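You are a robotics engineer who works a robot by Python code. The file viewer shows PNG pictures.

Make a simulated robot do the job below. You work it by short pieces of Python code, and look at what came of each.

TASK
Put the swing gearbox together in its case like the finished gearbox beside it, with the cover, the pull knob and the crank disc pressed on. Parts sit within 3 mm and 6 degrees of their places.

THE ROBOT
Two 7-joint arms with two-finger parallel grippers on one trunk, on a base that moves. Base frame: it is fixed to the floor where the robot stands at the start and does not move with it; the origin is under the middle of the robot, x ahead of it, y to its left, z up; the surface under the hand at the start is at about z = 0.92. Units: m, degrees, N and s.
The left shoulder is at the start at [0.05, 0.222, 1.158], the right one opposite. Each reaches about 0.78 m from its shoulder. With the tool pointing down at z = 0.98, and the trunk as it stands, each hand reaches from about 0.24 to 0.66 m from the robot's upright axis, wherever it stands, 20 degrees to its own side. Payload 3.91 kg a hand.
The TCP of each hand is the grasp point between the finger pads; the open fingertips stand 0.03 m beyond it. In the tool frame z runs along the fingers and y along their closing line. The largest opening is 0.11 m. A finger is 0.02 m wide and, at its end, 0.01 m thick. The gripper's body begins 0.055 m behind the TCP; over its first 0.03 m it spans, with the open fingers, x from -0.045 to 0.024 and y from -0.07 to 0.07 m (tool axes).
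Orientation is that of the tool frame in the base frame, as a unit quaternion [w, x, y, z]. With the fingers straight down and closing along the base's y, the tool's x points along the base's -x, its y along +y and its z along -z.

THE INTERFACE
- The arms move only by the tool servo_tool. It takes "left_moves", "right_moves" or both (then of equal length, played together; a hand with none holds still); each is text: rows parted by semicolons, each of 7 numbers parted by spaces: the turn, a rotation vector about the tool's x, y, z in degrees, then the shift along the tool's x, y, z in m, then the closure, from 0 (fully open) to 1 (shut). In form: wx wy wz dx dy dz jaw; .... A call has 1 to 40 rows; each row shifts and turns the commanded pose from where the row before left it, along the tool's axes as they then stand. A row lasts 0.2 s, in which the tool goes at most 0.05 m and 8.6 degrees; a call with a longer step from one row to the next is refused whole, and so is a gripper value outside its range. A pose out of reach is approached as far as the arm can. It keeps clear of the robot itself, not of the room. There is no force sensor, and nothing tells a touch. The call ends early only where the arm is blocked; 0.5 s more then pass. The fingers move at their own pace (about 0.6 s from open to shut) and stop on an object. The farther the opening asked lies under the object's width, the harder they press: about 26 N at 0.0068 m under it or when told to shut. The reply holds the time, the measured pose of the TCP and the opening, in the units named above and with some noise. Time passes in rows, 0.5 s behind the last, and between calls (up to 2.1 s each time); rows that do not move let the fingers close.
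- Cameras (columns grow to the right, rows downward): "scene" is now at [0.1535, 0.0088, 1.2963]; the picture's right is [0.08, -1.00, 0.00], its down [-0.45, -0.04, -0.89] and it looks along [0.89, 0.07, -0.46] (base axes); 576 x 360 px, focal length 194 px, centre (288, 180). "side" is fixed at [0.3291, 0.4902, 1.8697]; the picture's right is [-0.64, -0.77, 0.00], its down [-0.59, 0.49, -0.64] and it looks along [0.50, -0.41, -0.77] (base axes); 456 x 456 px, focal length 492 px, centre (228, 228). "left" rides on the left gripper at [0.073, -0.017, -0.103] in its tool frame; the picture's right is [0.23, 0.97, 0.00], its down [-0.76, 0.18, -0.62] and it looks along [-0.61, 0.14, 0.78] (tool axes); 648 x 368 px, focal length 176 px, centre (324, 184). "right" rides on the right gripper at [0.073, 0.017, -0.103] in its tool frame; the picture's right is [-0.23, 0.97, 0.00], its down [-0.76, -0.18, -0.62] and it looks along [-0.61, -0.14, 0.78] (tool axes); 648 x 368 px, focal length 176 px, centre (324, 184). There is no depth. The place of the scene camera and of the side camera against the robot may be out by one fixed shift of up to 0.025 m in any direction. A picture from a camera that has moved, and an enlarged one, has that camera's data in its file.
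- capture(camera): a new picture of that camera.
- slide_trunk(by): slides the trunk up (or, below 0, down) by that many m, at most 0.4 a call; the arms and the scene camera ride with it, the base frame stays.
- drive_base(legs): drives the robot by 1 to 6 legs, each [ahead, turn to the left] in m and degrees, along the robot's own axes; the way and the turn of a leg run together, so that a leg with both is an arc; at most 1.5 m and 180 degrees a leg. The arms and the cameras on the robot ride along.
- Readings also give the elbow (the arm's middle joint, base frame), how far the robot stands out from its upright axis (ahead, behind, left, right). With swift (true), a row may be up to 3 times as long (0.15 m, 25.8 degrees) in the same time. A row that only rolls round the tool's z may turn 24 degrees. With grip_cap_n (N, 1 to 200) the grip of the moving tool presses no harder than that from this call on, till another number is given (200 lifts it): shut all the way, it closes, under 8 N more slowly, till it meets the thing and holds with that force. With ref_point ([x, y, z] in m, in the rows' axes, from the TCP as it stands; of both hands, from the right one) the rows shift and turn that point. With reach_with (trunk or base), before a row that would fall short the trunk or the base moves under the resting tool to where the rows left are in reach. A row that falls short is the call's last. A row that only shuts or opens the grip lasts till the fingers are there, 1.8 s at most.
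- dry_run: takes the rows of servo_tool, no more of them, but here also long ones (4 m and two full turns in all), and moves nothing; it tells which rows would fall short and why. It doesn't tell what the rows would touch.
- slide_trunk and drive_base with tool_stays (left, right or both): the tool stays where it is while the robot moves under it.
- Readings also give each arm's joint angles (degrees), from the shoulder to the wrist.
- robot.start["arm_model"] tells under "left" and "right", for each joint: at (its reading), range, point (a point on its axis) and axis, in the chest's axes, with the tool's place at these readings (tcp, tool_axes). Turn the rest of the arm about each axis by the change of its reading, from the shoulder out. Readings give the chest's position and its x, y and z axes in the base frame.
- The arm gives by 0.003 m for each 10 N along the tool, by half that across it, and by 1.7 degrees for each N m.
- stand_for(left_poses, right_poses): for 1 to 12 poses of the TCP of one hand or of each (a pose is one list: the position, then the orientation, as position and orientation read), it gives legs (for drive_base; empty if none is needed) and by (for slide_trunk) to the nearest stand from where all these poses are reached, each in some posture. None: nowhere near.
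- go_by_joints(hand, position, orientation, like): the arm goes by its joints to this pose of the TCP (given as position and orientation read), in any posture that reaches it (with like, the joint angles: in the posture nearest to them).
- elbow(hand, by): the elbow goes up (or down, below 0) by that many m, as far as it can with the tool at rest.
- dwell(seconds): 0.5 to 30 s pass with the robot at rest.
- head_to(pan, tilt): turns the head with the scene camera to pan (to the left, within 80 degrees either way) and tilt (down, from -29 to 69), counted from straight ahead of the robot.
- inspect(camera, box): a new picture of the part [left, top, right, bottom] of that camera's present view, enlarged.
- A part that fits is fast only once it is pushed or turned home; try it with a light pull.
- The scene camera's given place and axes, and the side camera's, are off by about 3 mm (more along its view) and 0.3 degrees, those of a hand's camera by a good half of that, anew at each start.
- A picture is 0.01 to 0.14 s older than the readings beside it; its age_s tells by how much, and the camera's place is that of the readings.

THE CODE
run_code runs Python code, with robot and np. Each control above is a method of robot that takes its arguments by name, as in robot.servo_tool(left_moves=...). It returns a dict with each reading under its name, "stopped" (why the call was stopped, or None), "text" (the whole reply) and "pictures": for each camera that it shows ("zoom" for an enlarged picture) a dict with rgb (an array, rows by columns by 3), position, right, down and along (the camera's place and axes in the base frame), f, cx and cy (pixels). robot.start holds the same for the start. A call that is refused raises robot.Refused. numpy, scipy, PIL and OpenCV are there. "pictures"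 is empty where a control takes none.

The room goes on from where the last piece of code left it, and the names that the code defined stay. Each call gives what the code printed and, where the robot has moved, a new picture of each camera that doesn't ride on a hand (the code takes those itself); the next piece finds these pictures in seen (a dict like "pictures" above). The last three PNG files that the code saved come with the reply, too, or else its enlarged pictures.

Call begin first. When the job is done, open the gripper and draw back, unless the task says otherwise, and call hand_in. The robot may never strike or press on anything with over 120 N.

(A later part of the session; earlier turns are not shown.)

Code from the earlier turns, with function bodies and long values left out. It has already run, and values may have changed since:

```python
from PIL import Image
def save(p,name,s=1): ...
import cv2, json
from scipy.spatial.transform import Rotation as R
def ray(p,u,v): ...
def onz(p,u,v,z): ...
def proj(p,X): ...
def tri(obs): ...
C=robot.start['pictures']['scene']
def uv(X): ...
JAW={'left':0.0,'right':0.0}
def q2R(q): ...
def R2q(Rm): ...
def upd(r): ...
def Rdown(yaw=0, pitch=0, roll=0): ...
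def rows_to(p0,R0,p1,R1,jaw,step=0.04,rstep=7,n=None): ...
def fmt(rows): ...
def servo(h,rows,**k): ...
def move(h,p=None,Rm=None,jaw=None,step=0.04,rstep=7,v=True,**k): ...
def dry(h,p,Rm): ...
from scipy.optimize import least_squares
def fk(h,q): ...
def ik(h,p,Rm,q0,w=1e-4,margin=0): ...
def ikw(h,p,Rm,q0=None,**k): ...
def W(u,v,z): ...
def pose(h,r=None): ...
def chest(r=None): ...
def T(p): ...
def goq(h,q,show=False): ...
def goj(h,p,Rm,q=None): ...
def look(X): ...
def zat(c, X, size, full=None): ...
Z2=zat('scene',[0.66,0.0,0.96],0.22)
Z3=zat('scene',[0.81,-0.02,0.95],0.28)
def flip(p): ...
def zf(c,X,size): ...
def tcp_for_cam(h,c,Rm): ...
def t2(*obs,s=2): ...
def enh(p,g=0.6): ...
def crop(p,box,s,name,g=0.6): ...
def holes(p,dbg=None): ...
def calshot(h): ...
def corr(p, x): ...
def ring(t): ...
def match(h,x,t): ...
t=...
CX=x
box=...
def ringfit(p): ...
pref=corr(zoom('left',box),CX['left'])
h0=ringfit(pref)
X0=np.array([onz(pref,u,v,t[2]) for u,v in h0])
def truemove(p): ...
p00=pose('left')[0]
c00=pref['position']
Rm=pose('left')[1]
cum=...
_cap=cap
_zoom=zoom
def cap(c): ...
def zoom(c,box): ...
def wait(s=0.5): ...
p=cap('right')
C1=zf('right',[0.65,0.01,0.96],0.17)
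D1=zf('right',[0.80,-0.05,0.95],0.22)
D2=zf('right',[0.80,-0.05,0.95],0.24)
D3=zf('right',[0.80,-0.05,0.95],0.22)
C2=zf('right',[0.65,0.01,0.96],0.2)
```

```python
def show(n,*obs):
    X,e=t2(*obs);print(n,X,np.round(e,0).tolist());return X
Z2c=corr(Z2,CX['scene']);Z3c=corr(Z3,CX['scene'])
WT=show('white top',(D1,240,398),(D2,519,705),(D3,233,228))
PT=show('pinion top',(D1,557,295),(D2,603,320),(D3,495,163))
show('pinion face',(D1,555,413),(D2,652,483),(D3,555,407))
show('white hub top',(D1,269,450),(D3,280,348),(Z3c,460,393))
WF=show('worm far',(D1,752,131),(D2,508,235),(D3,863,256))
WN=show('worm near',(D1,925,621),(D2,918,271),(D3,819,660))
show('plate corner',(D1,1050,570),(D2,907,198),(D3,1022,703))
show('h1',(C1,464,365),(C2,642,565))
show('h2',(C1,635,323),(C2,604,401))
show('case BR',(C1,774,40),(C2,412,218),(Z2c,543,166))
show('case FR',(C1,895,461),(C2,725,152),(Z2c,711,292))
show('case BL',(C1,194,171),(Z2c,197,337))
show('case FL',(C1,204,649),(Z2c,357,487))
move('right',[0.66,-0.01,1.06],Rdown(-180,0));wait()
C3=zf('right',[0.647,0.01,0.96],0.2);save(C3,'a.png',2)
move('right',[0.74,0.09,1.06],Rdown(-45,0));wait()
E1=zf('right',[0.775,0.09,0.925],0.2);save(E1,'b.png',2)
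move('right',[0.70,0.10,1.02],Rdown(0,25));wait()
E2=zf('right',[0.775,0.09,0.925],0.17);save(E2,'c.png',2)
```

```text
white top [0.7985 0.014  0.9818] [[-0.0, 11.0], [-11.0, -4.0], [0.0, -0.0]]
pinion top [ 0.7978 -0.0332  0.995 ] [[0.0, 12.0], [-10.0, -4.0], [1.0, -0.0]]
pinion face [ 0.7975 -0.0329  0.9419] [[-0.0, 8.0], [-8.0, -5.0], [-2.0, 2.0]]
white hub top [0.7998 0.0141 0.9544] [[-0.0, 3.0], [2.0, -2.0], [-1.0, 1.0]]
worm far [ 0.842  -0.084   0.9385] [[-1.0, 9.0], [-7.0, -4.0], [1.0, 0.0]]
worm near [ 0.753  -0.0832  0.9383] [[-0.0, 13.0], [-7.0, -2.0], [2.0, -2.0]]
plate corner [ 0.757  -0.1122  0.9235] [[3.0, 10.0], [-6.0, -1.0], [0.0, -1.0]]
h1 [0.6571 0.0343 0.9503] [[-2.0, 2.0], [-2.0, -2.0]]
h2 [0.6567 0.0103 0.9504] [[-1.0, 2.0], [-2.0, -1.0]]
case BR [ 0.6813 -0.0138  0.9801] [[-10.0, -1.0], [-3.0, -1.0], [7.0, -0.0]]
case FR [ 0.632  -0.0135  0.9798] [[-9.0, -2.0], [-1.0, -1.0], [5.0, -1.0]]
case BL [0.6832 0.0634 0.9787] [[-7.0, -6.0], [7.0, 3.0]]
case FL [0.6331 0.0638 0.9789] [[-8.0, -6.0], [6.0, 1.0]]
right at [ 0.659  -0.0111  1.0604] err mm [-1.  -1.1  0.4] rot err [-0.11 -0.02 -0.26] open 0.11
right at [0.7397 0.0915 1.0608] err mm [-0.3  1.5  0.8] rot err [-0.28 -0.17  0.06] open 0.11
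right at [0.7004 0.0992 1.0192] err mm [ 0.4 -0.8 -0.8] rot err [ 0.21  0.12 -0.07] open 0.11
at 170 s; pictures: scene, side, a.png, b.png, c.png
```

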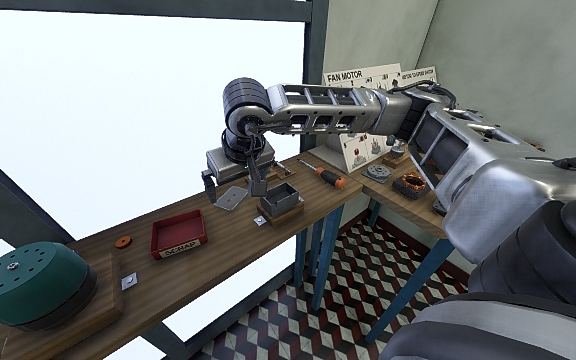

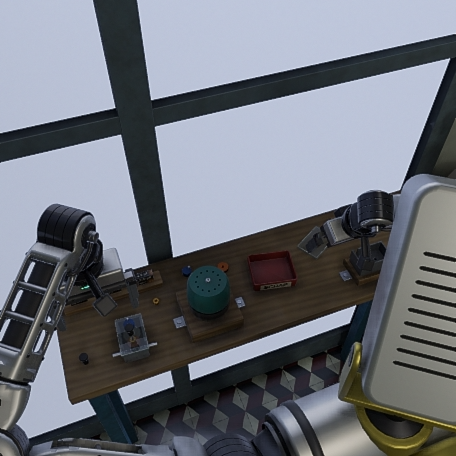

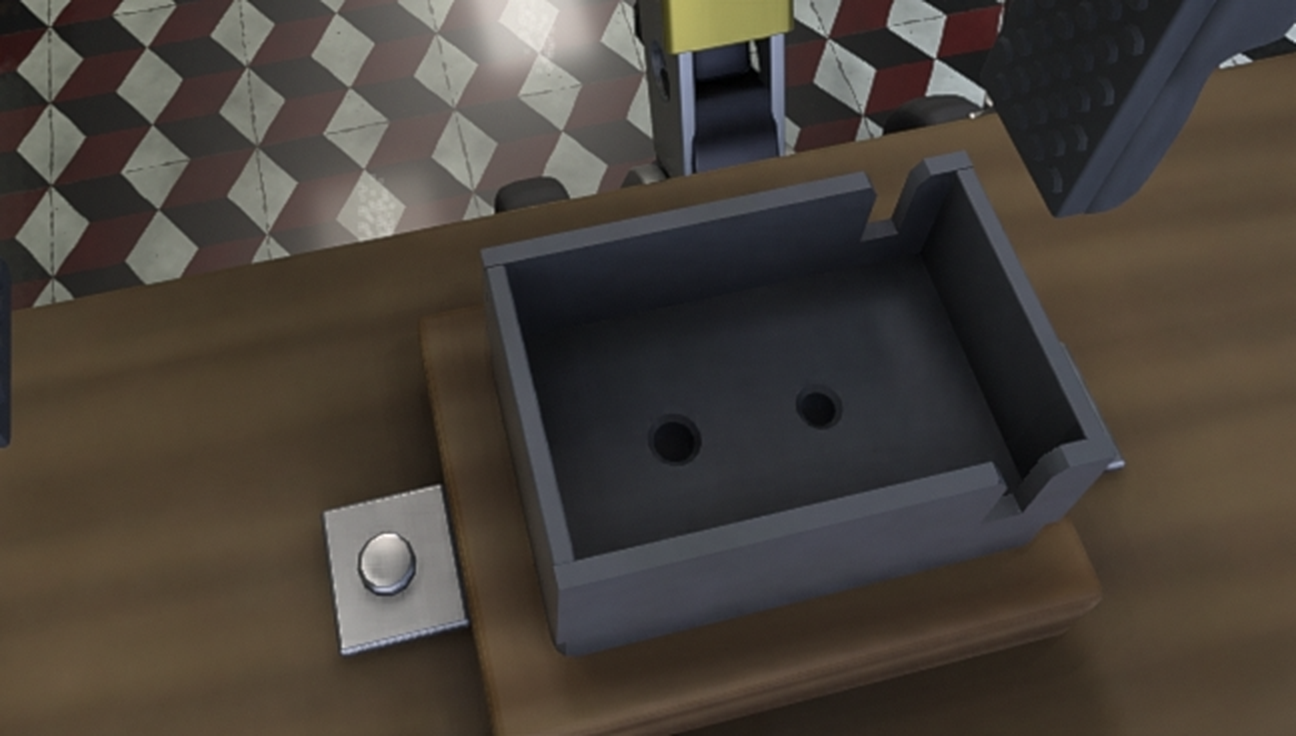

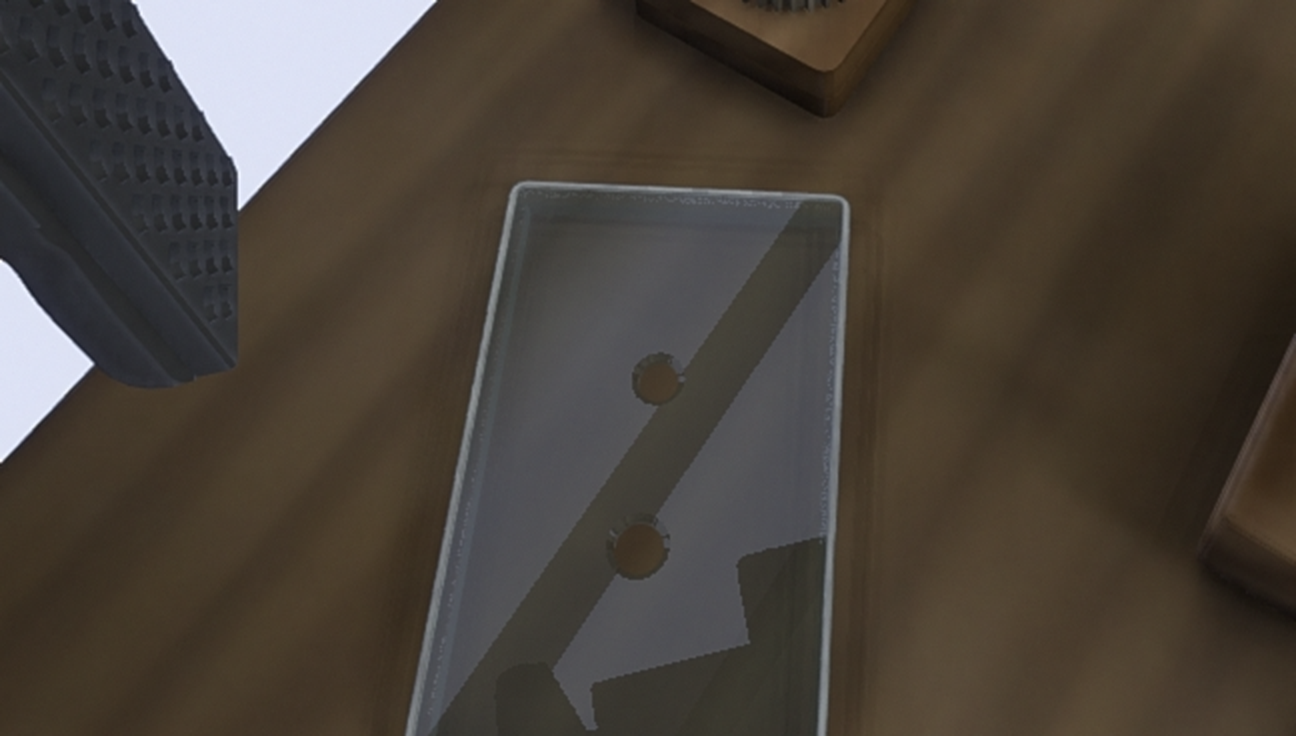

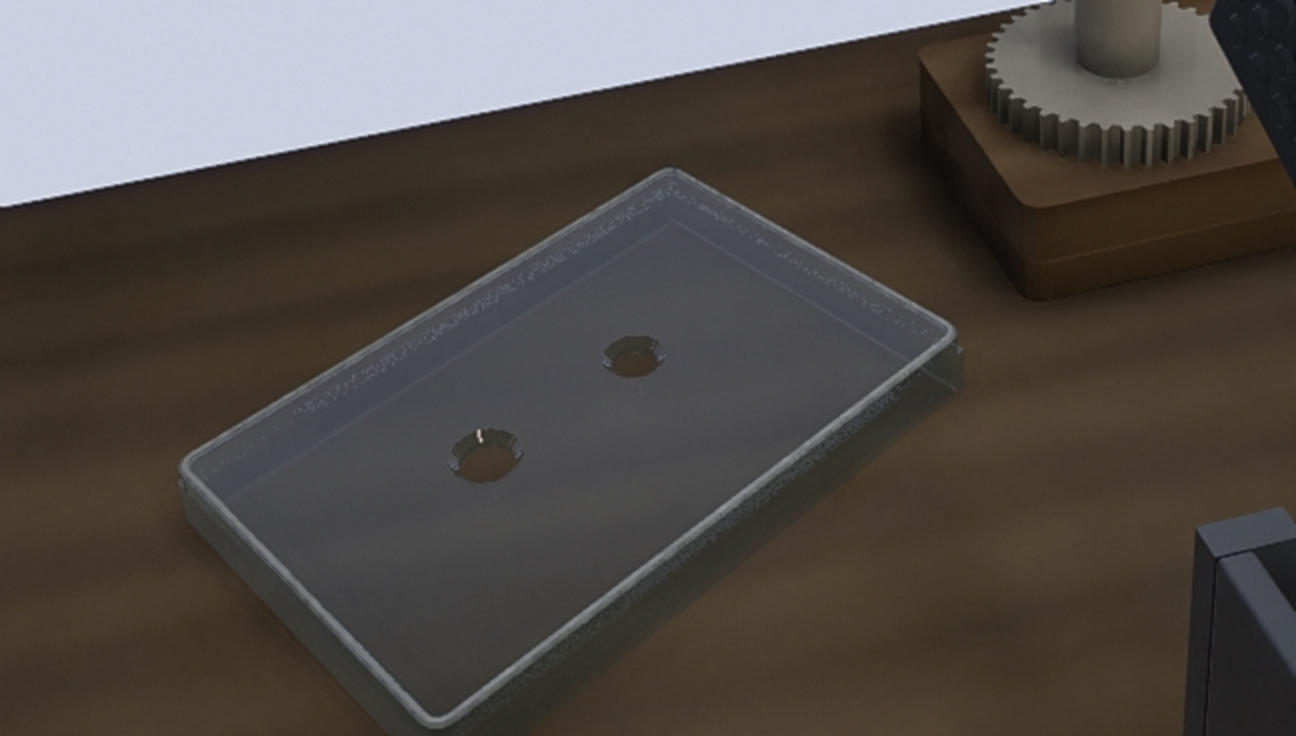

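```python
H1=show('h1',(C1,464,365),(C2,642,565),(C3,819,406))
H2=show('h2',(C1,635,323),(C2,604,401),(C3,675,439))
cBR=show('case BR',(C1,774,40),(C2,412,218),(C3,555,586))
cFR=show('case FR',(C1,895,461),(C2,725,152),(C3,481,251))
cBL=show('case BL',(C1,194,171),(C3,1119,451))
cFL=show('case FL',(C1,204,649),(C3,964,151))
show('slot back bottom a',(C1,291,214),(C3,1024,510))
show('slot back bottom b',(C1,338,203),(C3,985,520))
show('slot front bottom a',(C1,316,631),(C3,893,221),(C2,860,666))
for n,a,b in [('small',(658,378),(633,356)),('big',(638,546),(486,455)),('cBL',(513,181),(671,166)),('cBR',(851,197),(960,331))]:
    show(n,(E1,*a),(E2,*b))
for q in [(671,166),(960,331),(433,731),(176,467),(633,356),(486,455)]: print(onz(E2,q[0]/2,q[1]/2,0.9285))
print('table edge',onz(E2,0,207/2,.92),onz(E2,500,14/2,.92))
move('right',[0.72,0.10,1.08],Rdown(0,0))
look([0.9,0.2,1.0]);F1=cap('scene');save(F1,'a.png',2)
F2=flip(cap('right'));save(F2,'b.png',2)
```

```text
h1 [0.657  0.0348 0.954 ] [[-8.0, -0.0], [1.0, -3.0], [-5.0, 1.0]]
h2 [0.6567 0.0112 0.954 ] [[-8.0, -0.0], [1.0, -2.0], [-5.0, 1.0]]
case BR [ 0.6808 -0.0139  0.9806] [[-7.0, 2.0], [0.0, -4.0], [-4.0, 2.0]]
case FR [ 0.6318 -0.0133  0.9805] [[-10.0, -0.0], [1.0, -2.0], [-5.0, 0.0]]
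case BL [0.6816 0.0628 0.9819] [[-9.0, -2.0], [-9.0, -0.0]]
case FL [0.6326 0.0634 0.9809] [[-8.0, -2.0], [-6.0, 0.0]]
slot back bottom a [0.6803 0.0556 0.9599] [[-12.0, -3.0], [-12.0, -1.0]]
slot back bottom b [0.6803 0.0492 0.9601] [[-13.0, -4.0], [-14.0, -1.0]]
slot front bottom a [0.6327 0.0551 0.9627] [[-9.0, -4.0], [-7.0, -0.0], [1.0, 1.0]]
small [0.771  0.0918 0.9303] [[-0.0, 1.0], [1.0, -0.0]]
big [0.7594 0.1127 0.9303] [[0.0, -0.0], [0.0, 0.0]]
cBL [0.8103 0.0774 0.93  ] [[0.0, 0.0], [0.0, -0.0]]
cBR [0.7616 0.0513 0.9307] [[-0.0, 1.0], [1.0, -0.0]]
[0.8123 0.0771 0.9285]
[0.7639 0.0505 0.9285]
[0.7239 0.1236 0.9285]
[0.7716 0.1503 0.9285]
[0.773  0.0916 0.9285]
[0.7613 0.1126 0.9285]
table edge [0.8516 0.1812 0.92  ] [0.8484 0.0098 0.92  ]
right at [0.7176 0.1008 1.0799] err mm [-2.4  0.8 -0.1] rot err [0.   0.   0.08] open 0.11
at 173 s; pictures: scene, side, a.png, b.png
```

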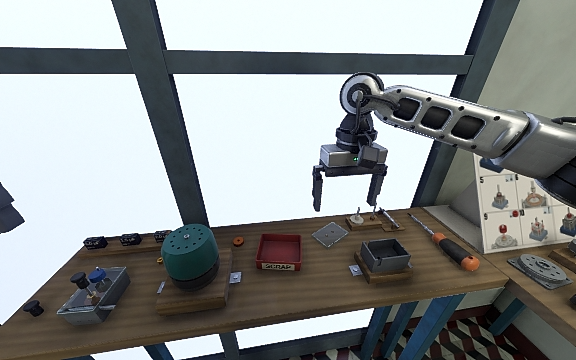

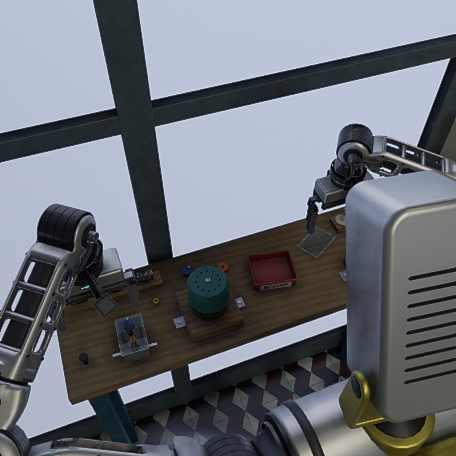

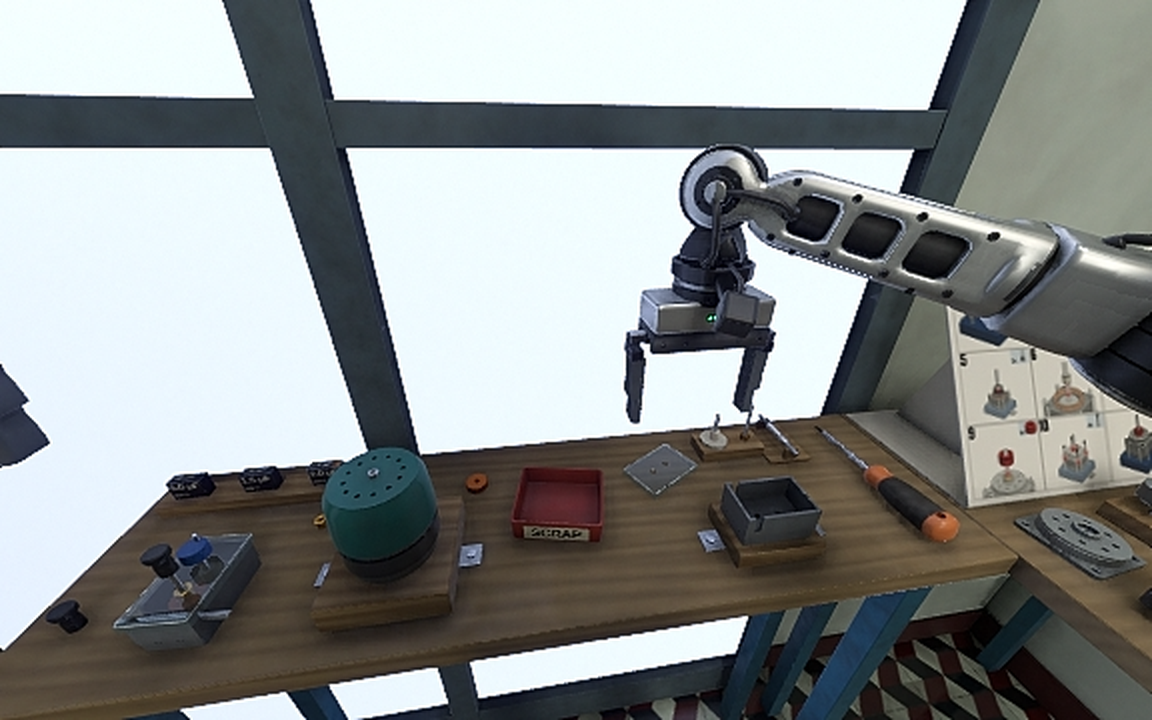

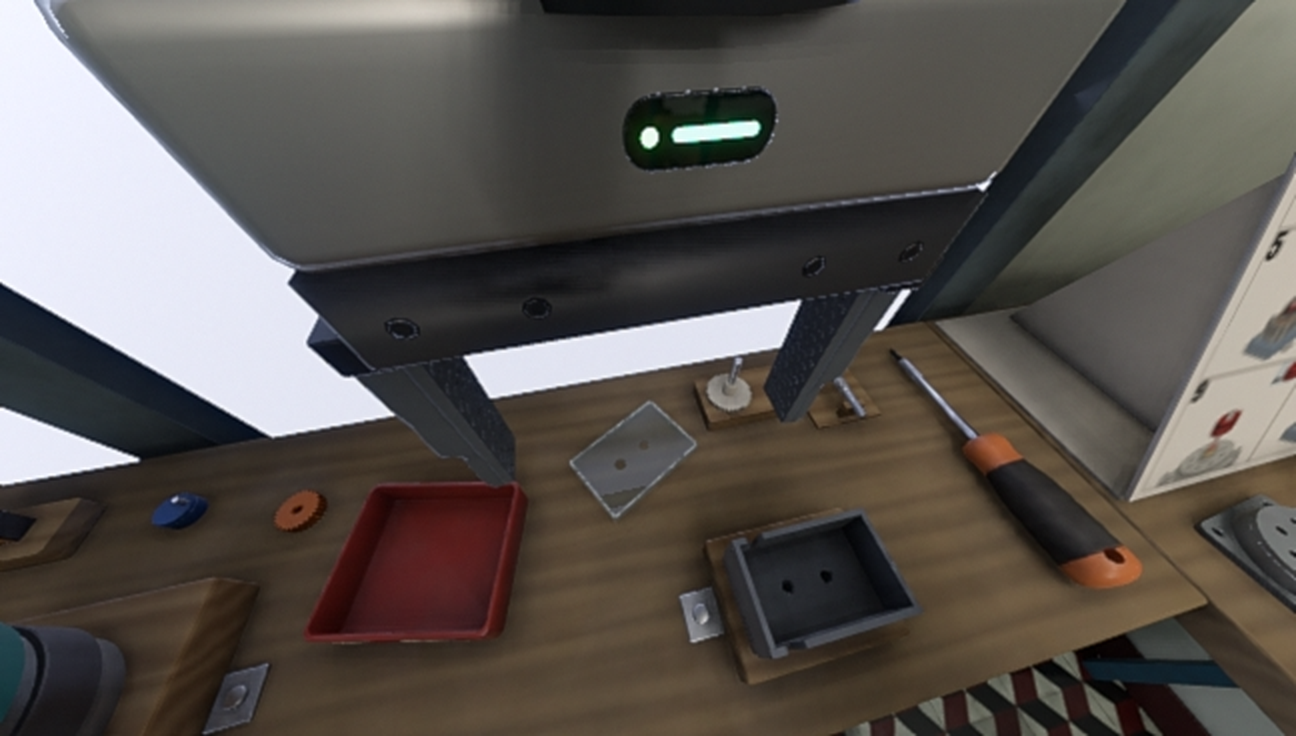

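```python
Cs=corr(T(C),CX['scene'])
print(tri([(Cs,272,78),(F1,347/2,149/2)]));print(tri([(Cs,503,77),(F1,915/2,149/2)]))
def jaw_for(w): return float(np.clip(1-w/0.11,0,1))
def grip(h,w=None,j=None,**k):
    j=jaw_for(w) if j is None else j
    r=servo(h,[[0,0,0,0,0,0,j]],**k);print(h,'opening',r[h+'_opening']);return r
def circ(c,r,n=48,Rm=None):
    a=np.linspace(0,2*np.pi,n+1);P=np.c_[r*np.cos(a),r*np.sin(a),np.zeros(n+1)]
    return np.array(c)+(P if Rm is None else Rm.apply(P))
def over(p,name,lines=(),pts=(),s=2,g=None):
    a=p['rgb'] if g is None else enh(p,g)
    im=cv2.resize(a,None,fx=s,fy=s,interpolation=cv2.INTER_CUBIC).copy()
    cols=[(255,0,0),(0,255,0),(0,200,255),(255,255,0),(255,0,255),(255,128,0)]
    for i,L in enumerate(lines):
        P=proj(p,L)*s-0.5;cv2.polylines(im,[np.round(P*16).astype(np.int32)],False,cols[i%6],1,cv2.LINE_AA,4)
    for i,X in enumerate(pts):
        u,v=proj(p,X)*s-.5;cv2.drawMarker(im,(int(round(u)),int(round(v))),cols[i%6],cv2.MARKER_CROSS,12,1)
    Image.fromarray(im).save(name)
def toolpts(h,P,p=None):
    a,b=pose(h) if p is None else p['r'][h];return a+b.apply(P)
grip('right',0.03)
move('right',[0.7985,0.014,1.04],Rdown(0));wait()
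G1=zf('right',[0.7985,0.014,0.995],0.12)
over(G1,'a.png',[toolpts('right',[[0,0,0],[0,0,0.06]]),toolpts('right',[[-.01,.015,.03],[.01,.015,.03],[.01,-.015,.03],[-.01,-.015,.03],[-.01,.015,.03]])],[WT])
G2=zat('scene',[0.7985,0.014,0.995],0.15)
over(G2,'b.png',[toolpts('right',[[0,0,0],[0,0,0.06]]),toolpts('right',[[-.01,.015,.03],[.01,.015,.03],[.01,-.015,.03],[-.01,-.015,.03],[-.01,.015,.03]])],[WT])
```

```text
(array([0.8592, 0.4257, 1.3002]), [array([-0. ,  0.1]), array([-0.1, -0.3])])
(array([ 0.8854, -0.2355,  1.3004]), [array([ 0.2, -0.4]), array([-0.2,  0.4])])
right opening 0.0303
right at [0.8006 0.0134 1.0416] err mm [ 2.1 -0.6  1.6] rot err [0.09 0.13 0.08] open 0.0303
at 175 s; pictures: scene, side, a.png, b.png
```

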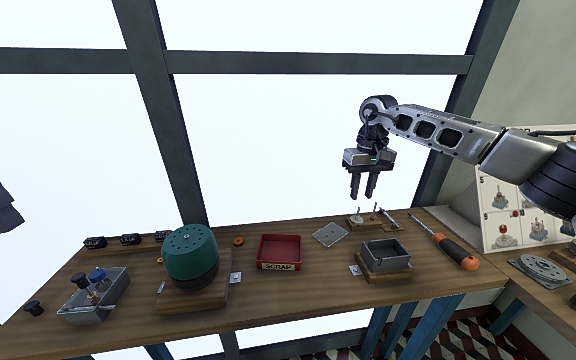

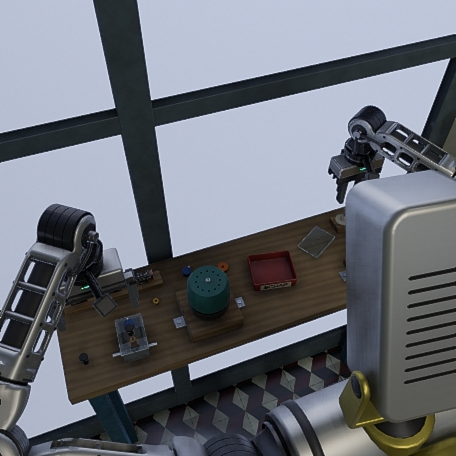

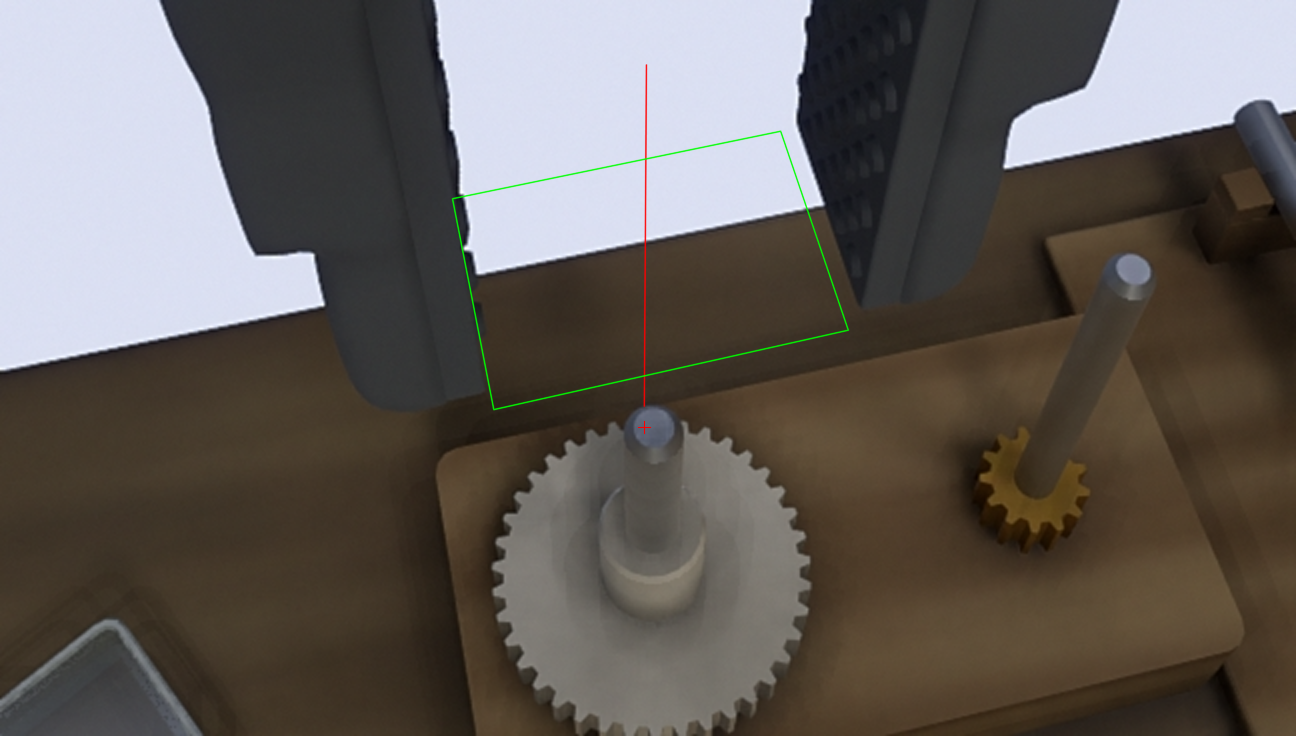

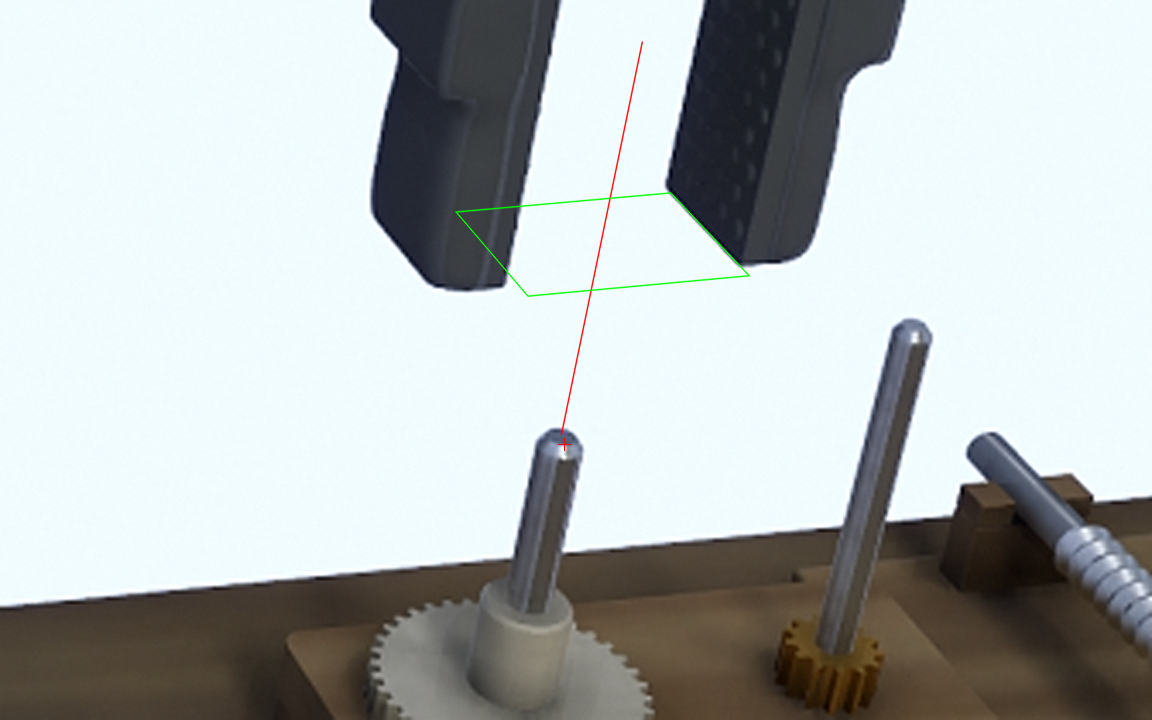

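```python
def rel(h,d,rot=None,jaw=None,step=0.02,**k):
    p0,R0=pose(h);R1=R0 if rot is None else R.from_rotvec(rot,degrees=True)*R0
    r=servo(h,rows_to(p0,R0,p0+np.array(d),R1,JAW[h] if jaw is None else jaw,step),**k)
    p1,R1=pose(h);print(h,'at',p1,'tilt',np.round(np.degrees(R1.apply([0,0,1])[:2]),2),'yaw %.1f'%yawof(R1),'open',r[h+'_opening']);return r
def yawof(Rm):
    x=Rm.apply([-1,0,0]);return np.degrees(np.arctan2(x[1],x[0]))
grip('right',0.02)
rel('right',[-0.001,-0.0003,-0.048]);wait()
G1=zf('right',[0.7985,0.014,0.965],0.12);save(G1,'a.png',2)
G2=zat('scene',[0.7985,0.014,0.965],0.13);save(G2,'b.png',2)
```

```text
right opening 0.0204
right at [0.7995 0.013  0.9928] tilt [-0.11 -0.02] yaw 0.1 open 0.0204
at 177 s; pictures: scene, side, a.png, b.png
```

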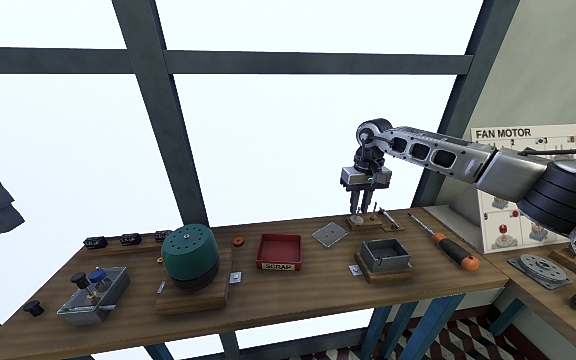

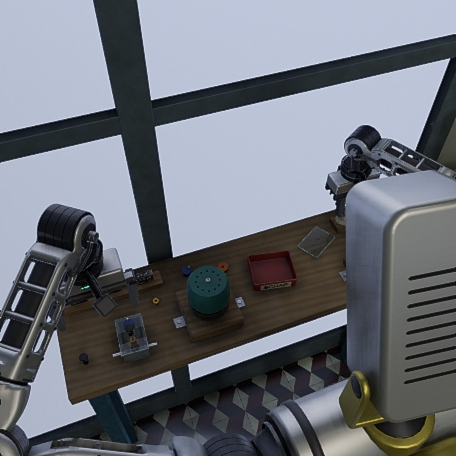

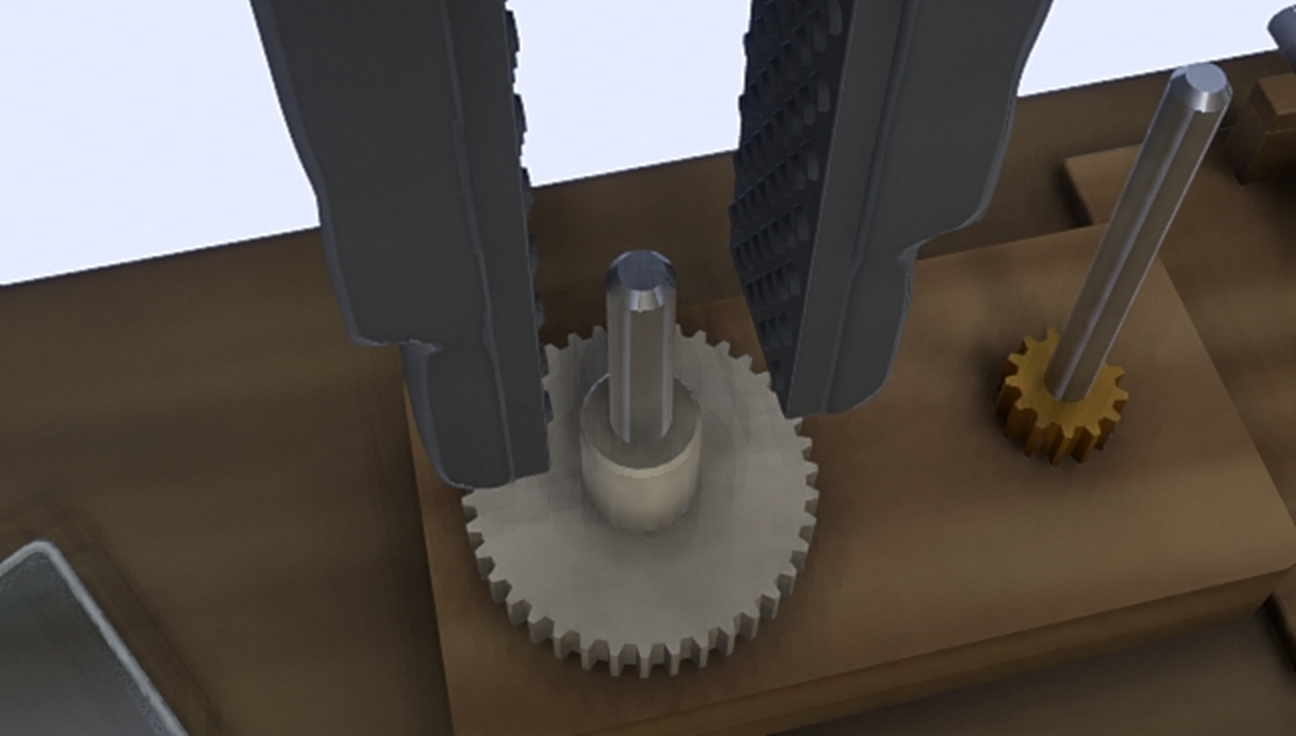

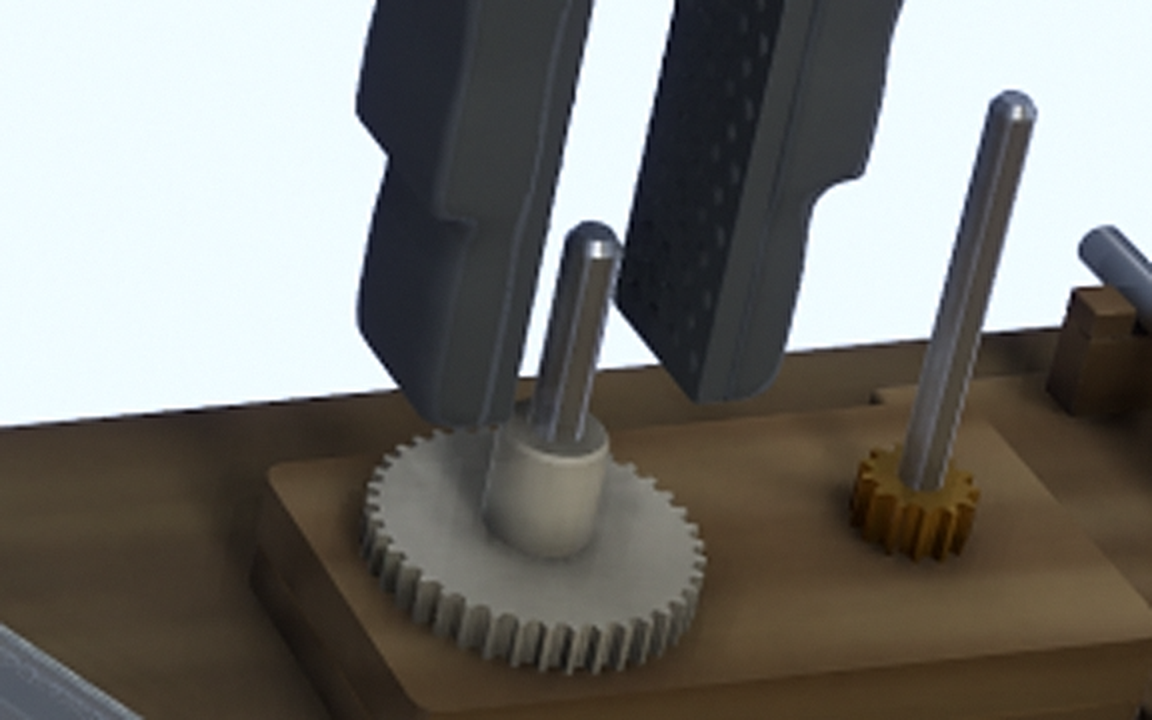

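```python
G1o=G1
grip('right',0.010);grip('right',j=1.0);wait()
G1=zf('right',[0.7985,0.014,0.965],0.12);save(G1,'a.png',2)
rel('right',[0,0,0.035],step=0.007);wait()
G3=zf('right',toolpts('right',[0,0,0.035]),0.12);save(G3,'b.png',2)
G2=zat('scene',toolpts('right',[0,0,0.045]),0.15);save(G2,'c.png',2)
```

```text
right opening 0.01
right opening 0.0046
right at [0.7994 0.0112 1.027 ] tilt [ 0.02 -0.11] yaw -0.0 open 0.0046
at 181 s; pictures: scene, side, a.png, b.png, c.png
```

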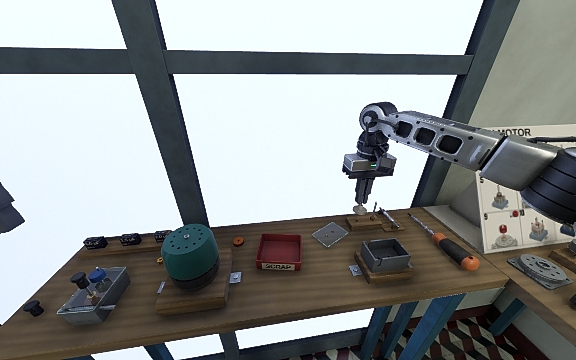

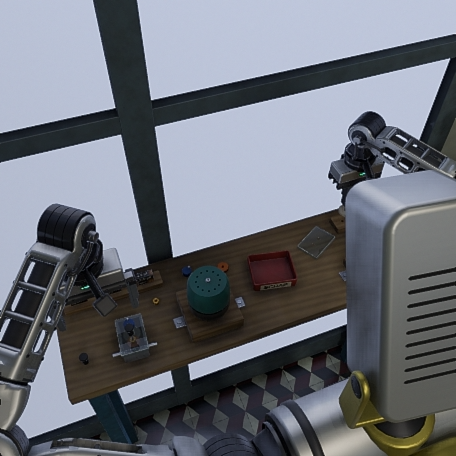

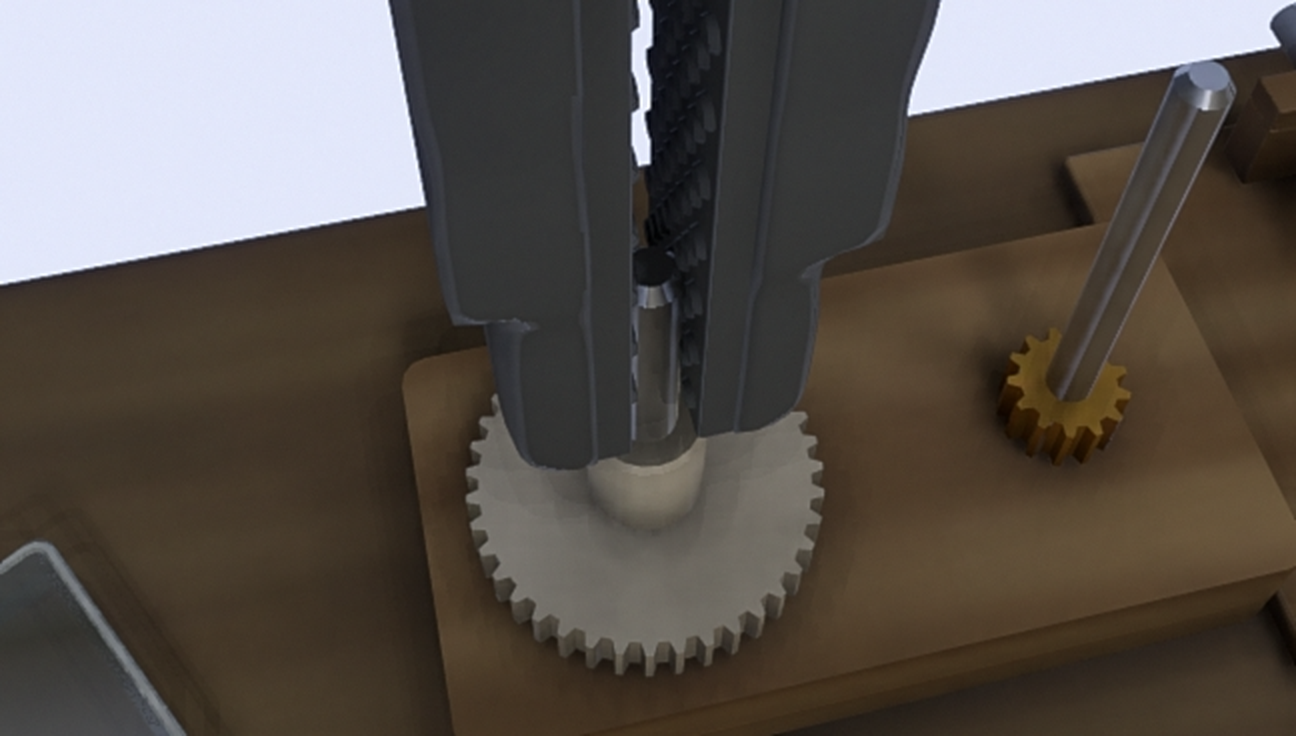

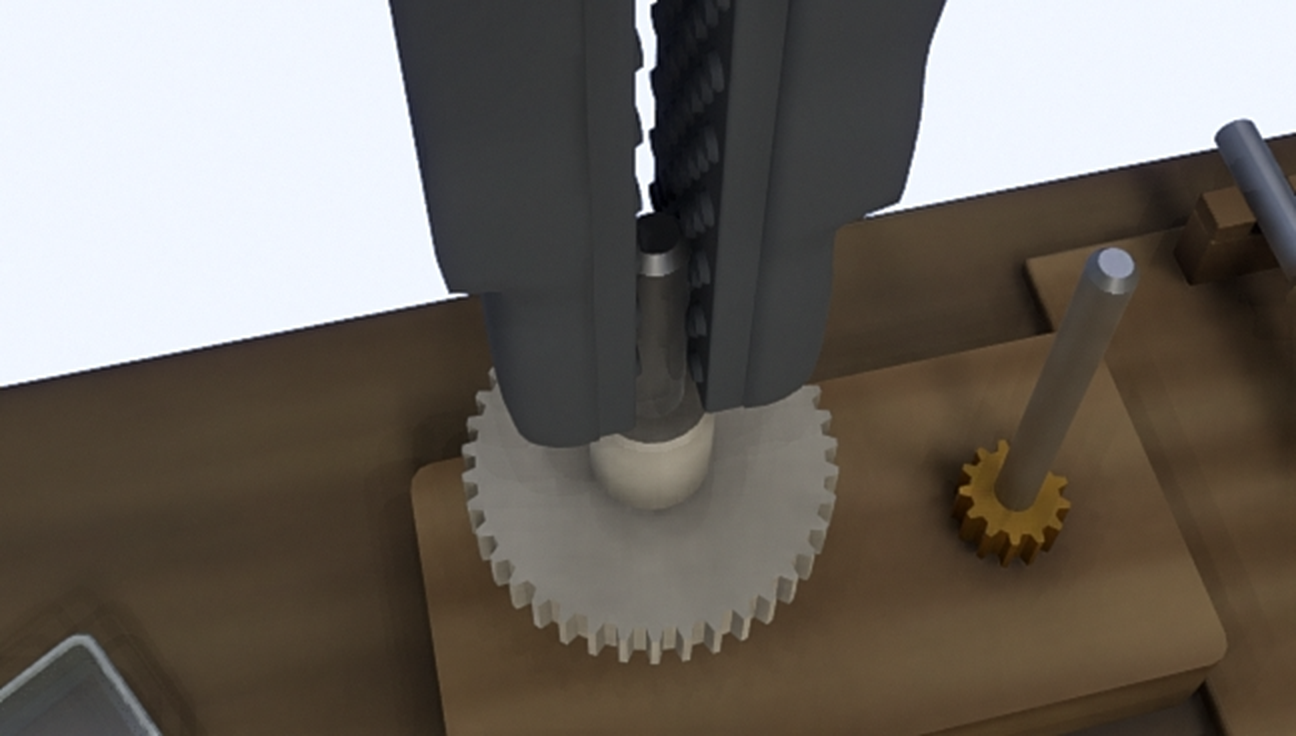

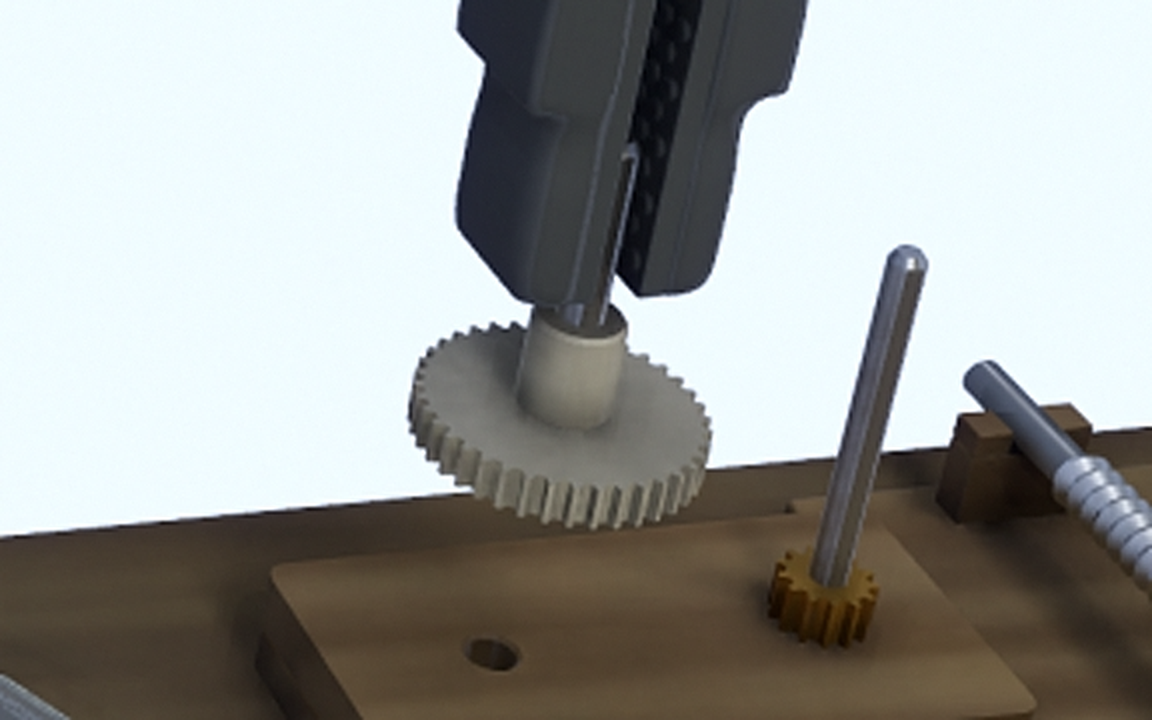

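```python
obsC=[(C1,dict(BR=(774,40),FR=(895,461),BL=(194,171),FL=(204,649),h1=(464,365),h2=(635,323),sa=(291,214),sb=(338,203),sfa=(316,631))),
(C2,dict(BR=(412,218),FR=(725,152),h1=(642,565),h2=(604,401),sfa=(860,666))),
(C3,dict(BR=(555,586),FR=(481,251),BL=(1119,451),FL=(964,151),h1=(819,406),h2=(675,439),sa=(1024,510),sb=(985,520),sfa=(893,221))),
(Z2c,dict(BR=(543,166),FR=(711,292),BL=(197,337),FL=(357,487)))]
def casepts(z):
    c=z[:3];a=z[3];Wd,L,y1,y2,dep,ys,ws,ds=z[4:12]
    P=dict(BR=(Wd/2,-L/2,0),FR=(-Wd/2,-L/2,0),BL=(Wd/2,L/2,0),FL=(-Wd/2,L/2,0),h1=(0,y1,-dep),h2=(0,y2,-dep),sa=(Wd/2,ys+ws/2,-ds),sb=(Wd/2,ys-ws/2,-ds),sfa=(-Wd/2,ys+ws/2,-ds))
    Rz=R.from_euler('z',a);return {k:c+Rz.apply(v) for k,v in P.items()}
def shiftcam(p,d,w=np.zeros(3)):
    q=dict(p);q['position']=p['position']+d;Rw=R.from_rotvec(w)
    for k in['right','down','along']: q[k]=Rw.apply(p[k])
    return q
def res(z,sp=False):
    P=casepts(z);o=[];pr=[]
    for i,(p,ob) in enumerate(obsC):
        d=z[12+6*i:15+6*i];w=z[15+6*i:18+6*i];q=shiftcam(p,d,w)
        o.append(np.array([proj(q,P[k])*2-v for k,v in ob.items()]));pr+=list(d/(0.0007 if i<3 else 0.003))+list(w/0.002)
    return o if sp else np.r_[np.concatenate(o).ravel()/1.5,pr]
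s=least_squares(res,np.r_[.657,.025,.98,0,.05,.077,.009,-.015,.028,.027,.0064,.019,np.zeros(24)],x_scale=1e-3)
ZC=s.x[:12];print(ZC*1000,np.degrees(ZC[3]));print((s.x[12:].reshape(4,6)*1000).round(1));print([np.abs(o).max().round(1) for o in res(s.x,True)])
CP=casepts(ZC);print(CP)
move('right',[0.76,0.011,1.075],Rdown(0))
move('right',[*CP['h2'][:2],1.06],Rdown(-90));wait()
look([0.657,0.02,0.97]);wait()
K1=zf('right',[0.657,0.022,0.98],0.17);save(K1,'a.png',2)
K2=zat('scene',[0.657,0.022,0.99],0.18);save(K2,'b.png',2)
```

```text
[656.6423  24.6684 979.5648  -5.2353  48.9485  77.3656  10.1292 -13.7254
  27.5273  27.6934   6.1409  20.6653] -0.2999616416927433
[[-0.2  0.4  0.2  2.1 -1.8  1.1]
 [ 0.2  0.3  1.1  0.   0.1 -1.6]
 [-0.1 -0.6 -1.2 -3.1 -0.6  0.7]
 [ 1.  -2.3 -2.2 -1.   1.   0.1]]
[np.float64(8.7), np.float64(5.3), np.float64(4.0), np.float64(1.9)]
{'BR': array([ 0.6809, -0.0141,  0.9796]), 'FR': array([ 0.632 , -0.0139,  0.9796]), 'BL': array([0.6813, 0.0632, 0.9796]), 'FL': array([0.6324, 0.0635, 0.9796]), 'h1': array([0.6567, 0.0348, 0.952 ]), 'h2': array([0.6566, 0.0109, 0.952 ]), 'sa': array([0.6813, 0.0553, 0.9589]), 'sb': array([0.6812, 0.0492, 0.9589]), 'sfa': array([0.6323, 0.0556, 0.9589])}
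right at [0.7585 0.0122 1.0753] err mm [-1.5  1.2  0.3] rot err [-0.11 -0.02 -0.03] open 0.0046
right at [0.6563 0.0118 1.06  ] err mm [-0.3  0.9  0. ] rot err [0.13 0.19 0.11] open 0.0046
at 187 s; pictures: scene, side, a.png, b.png
```

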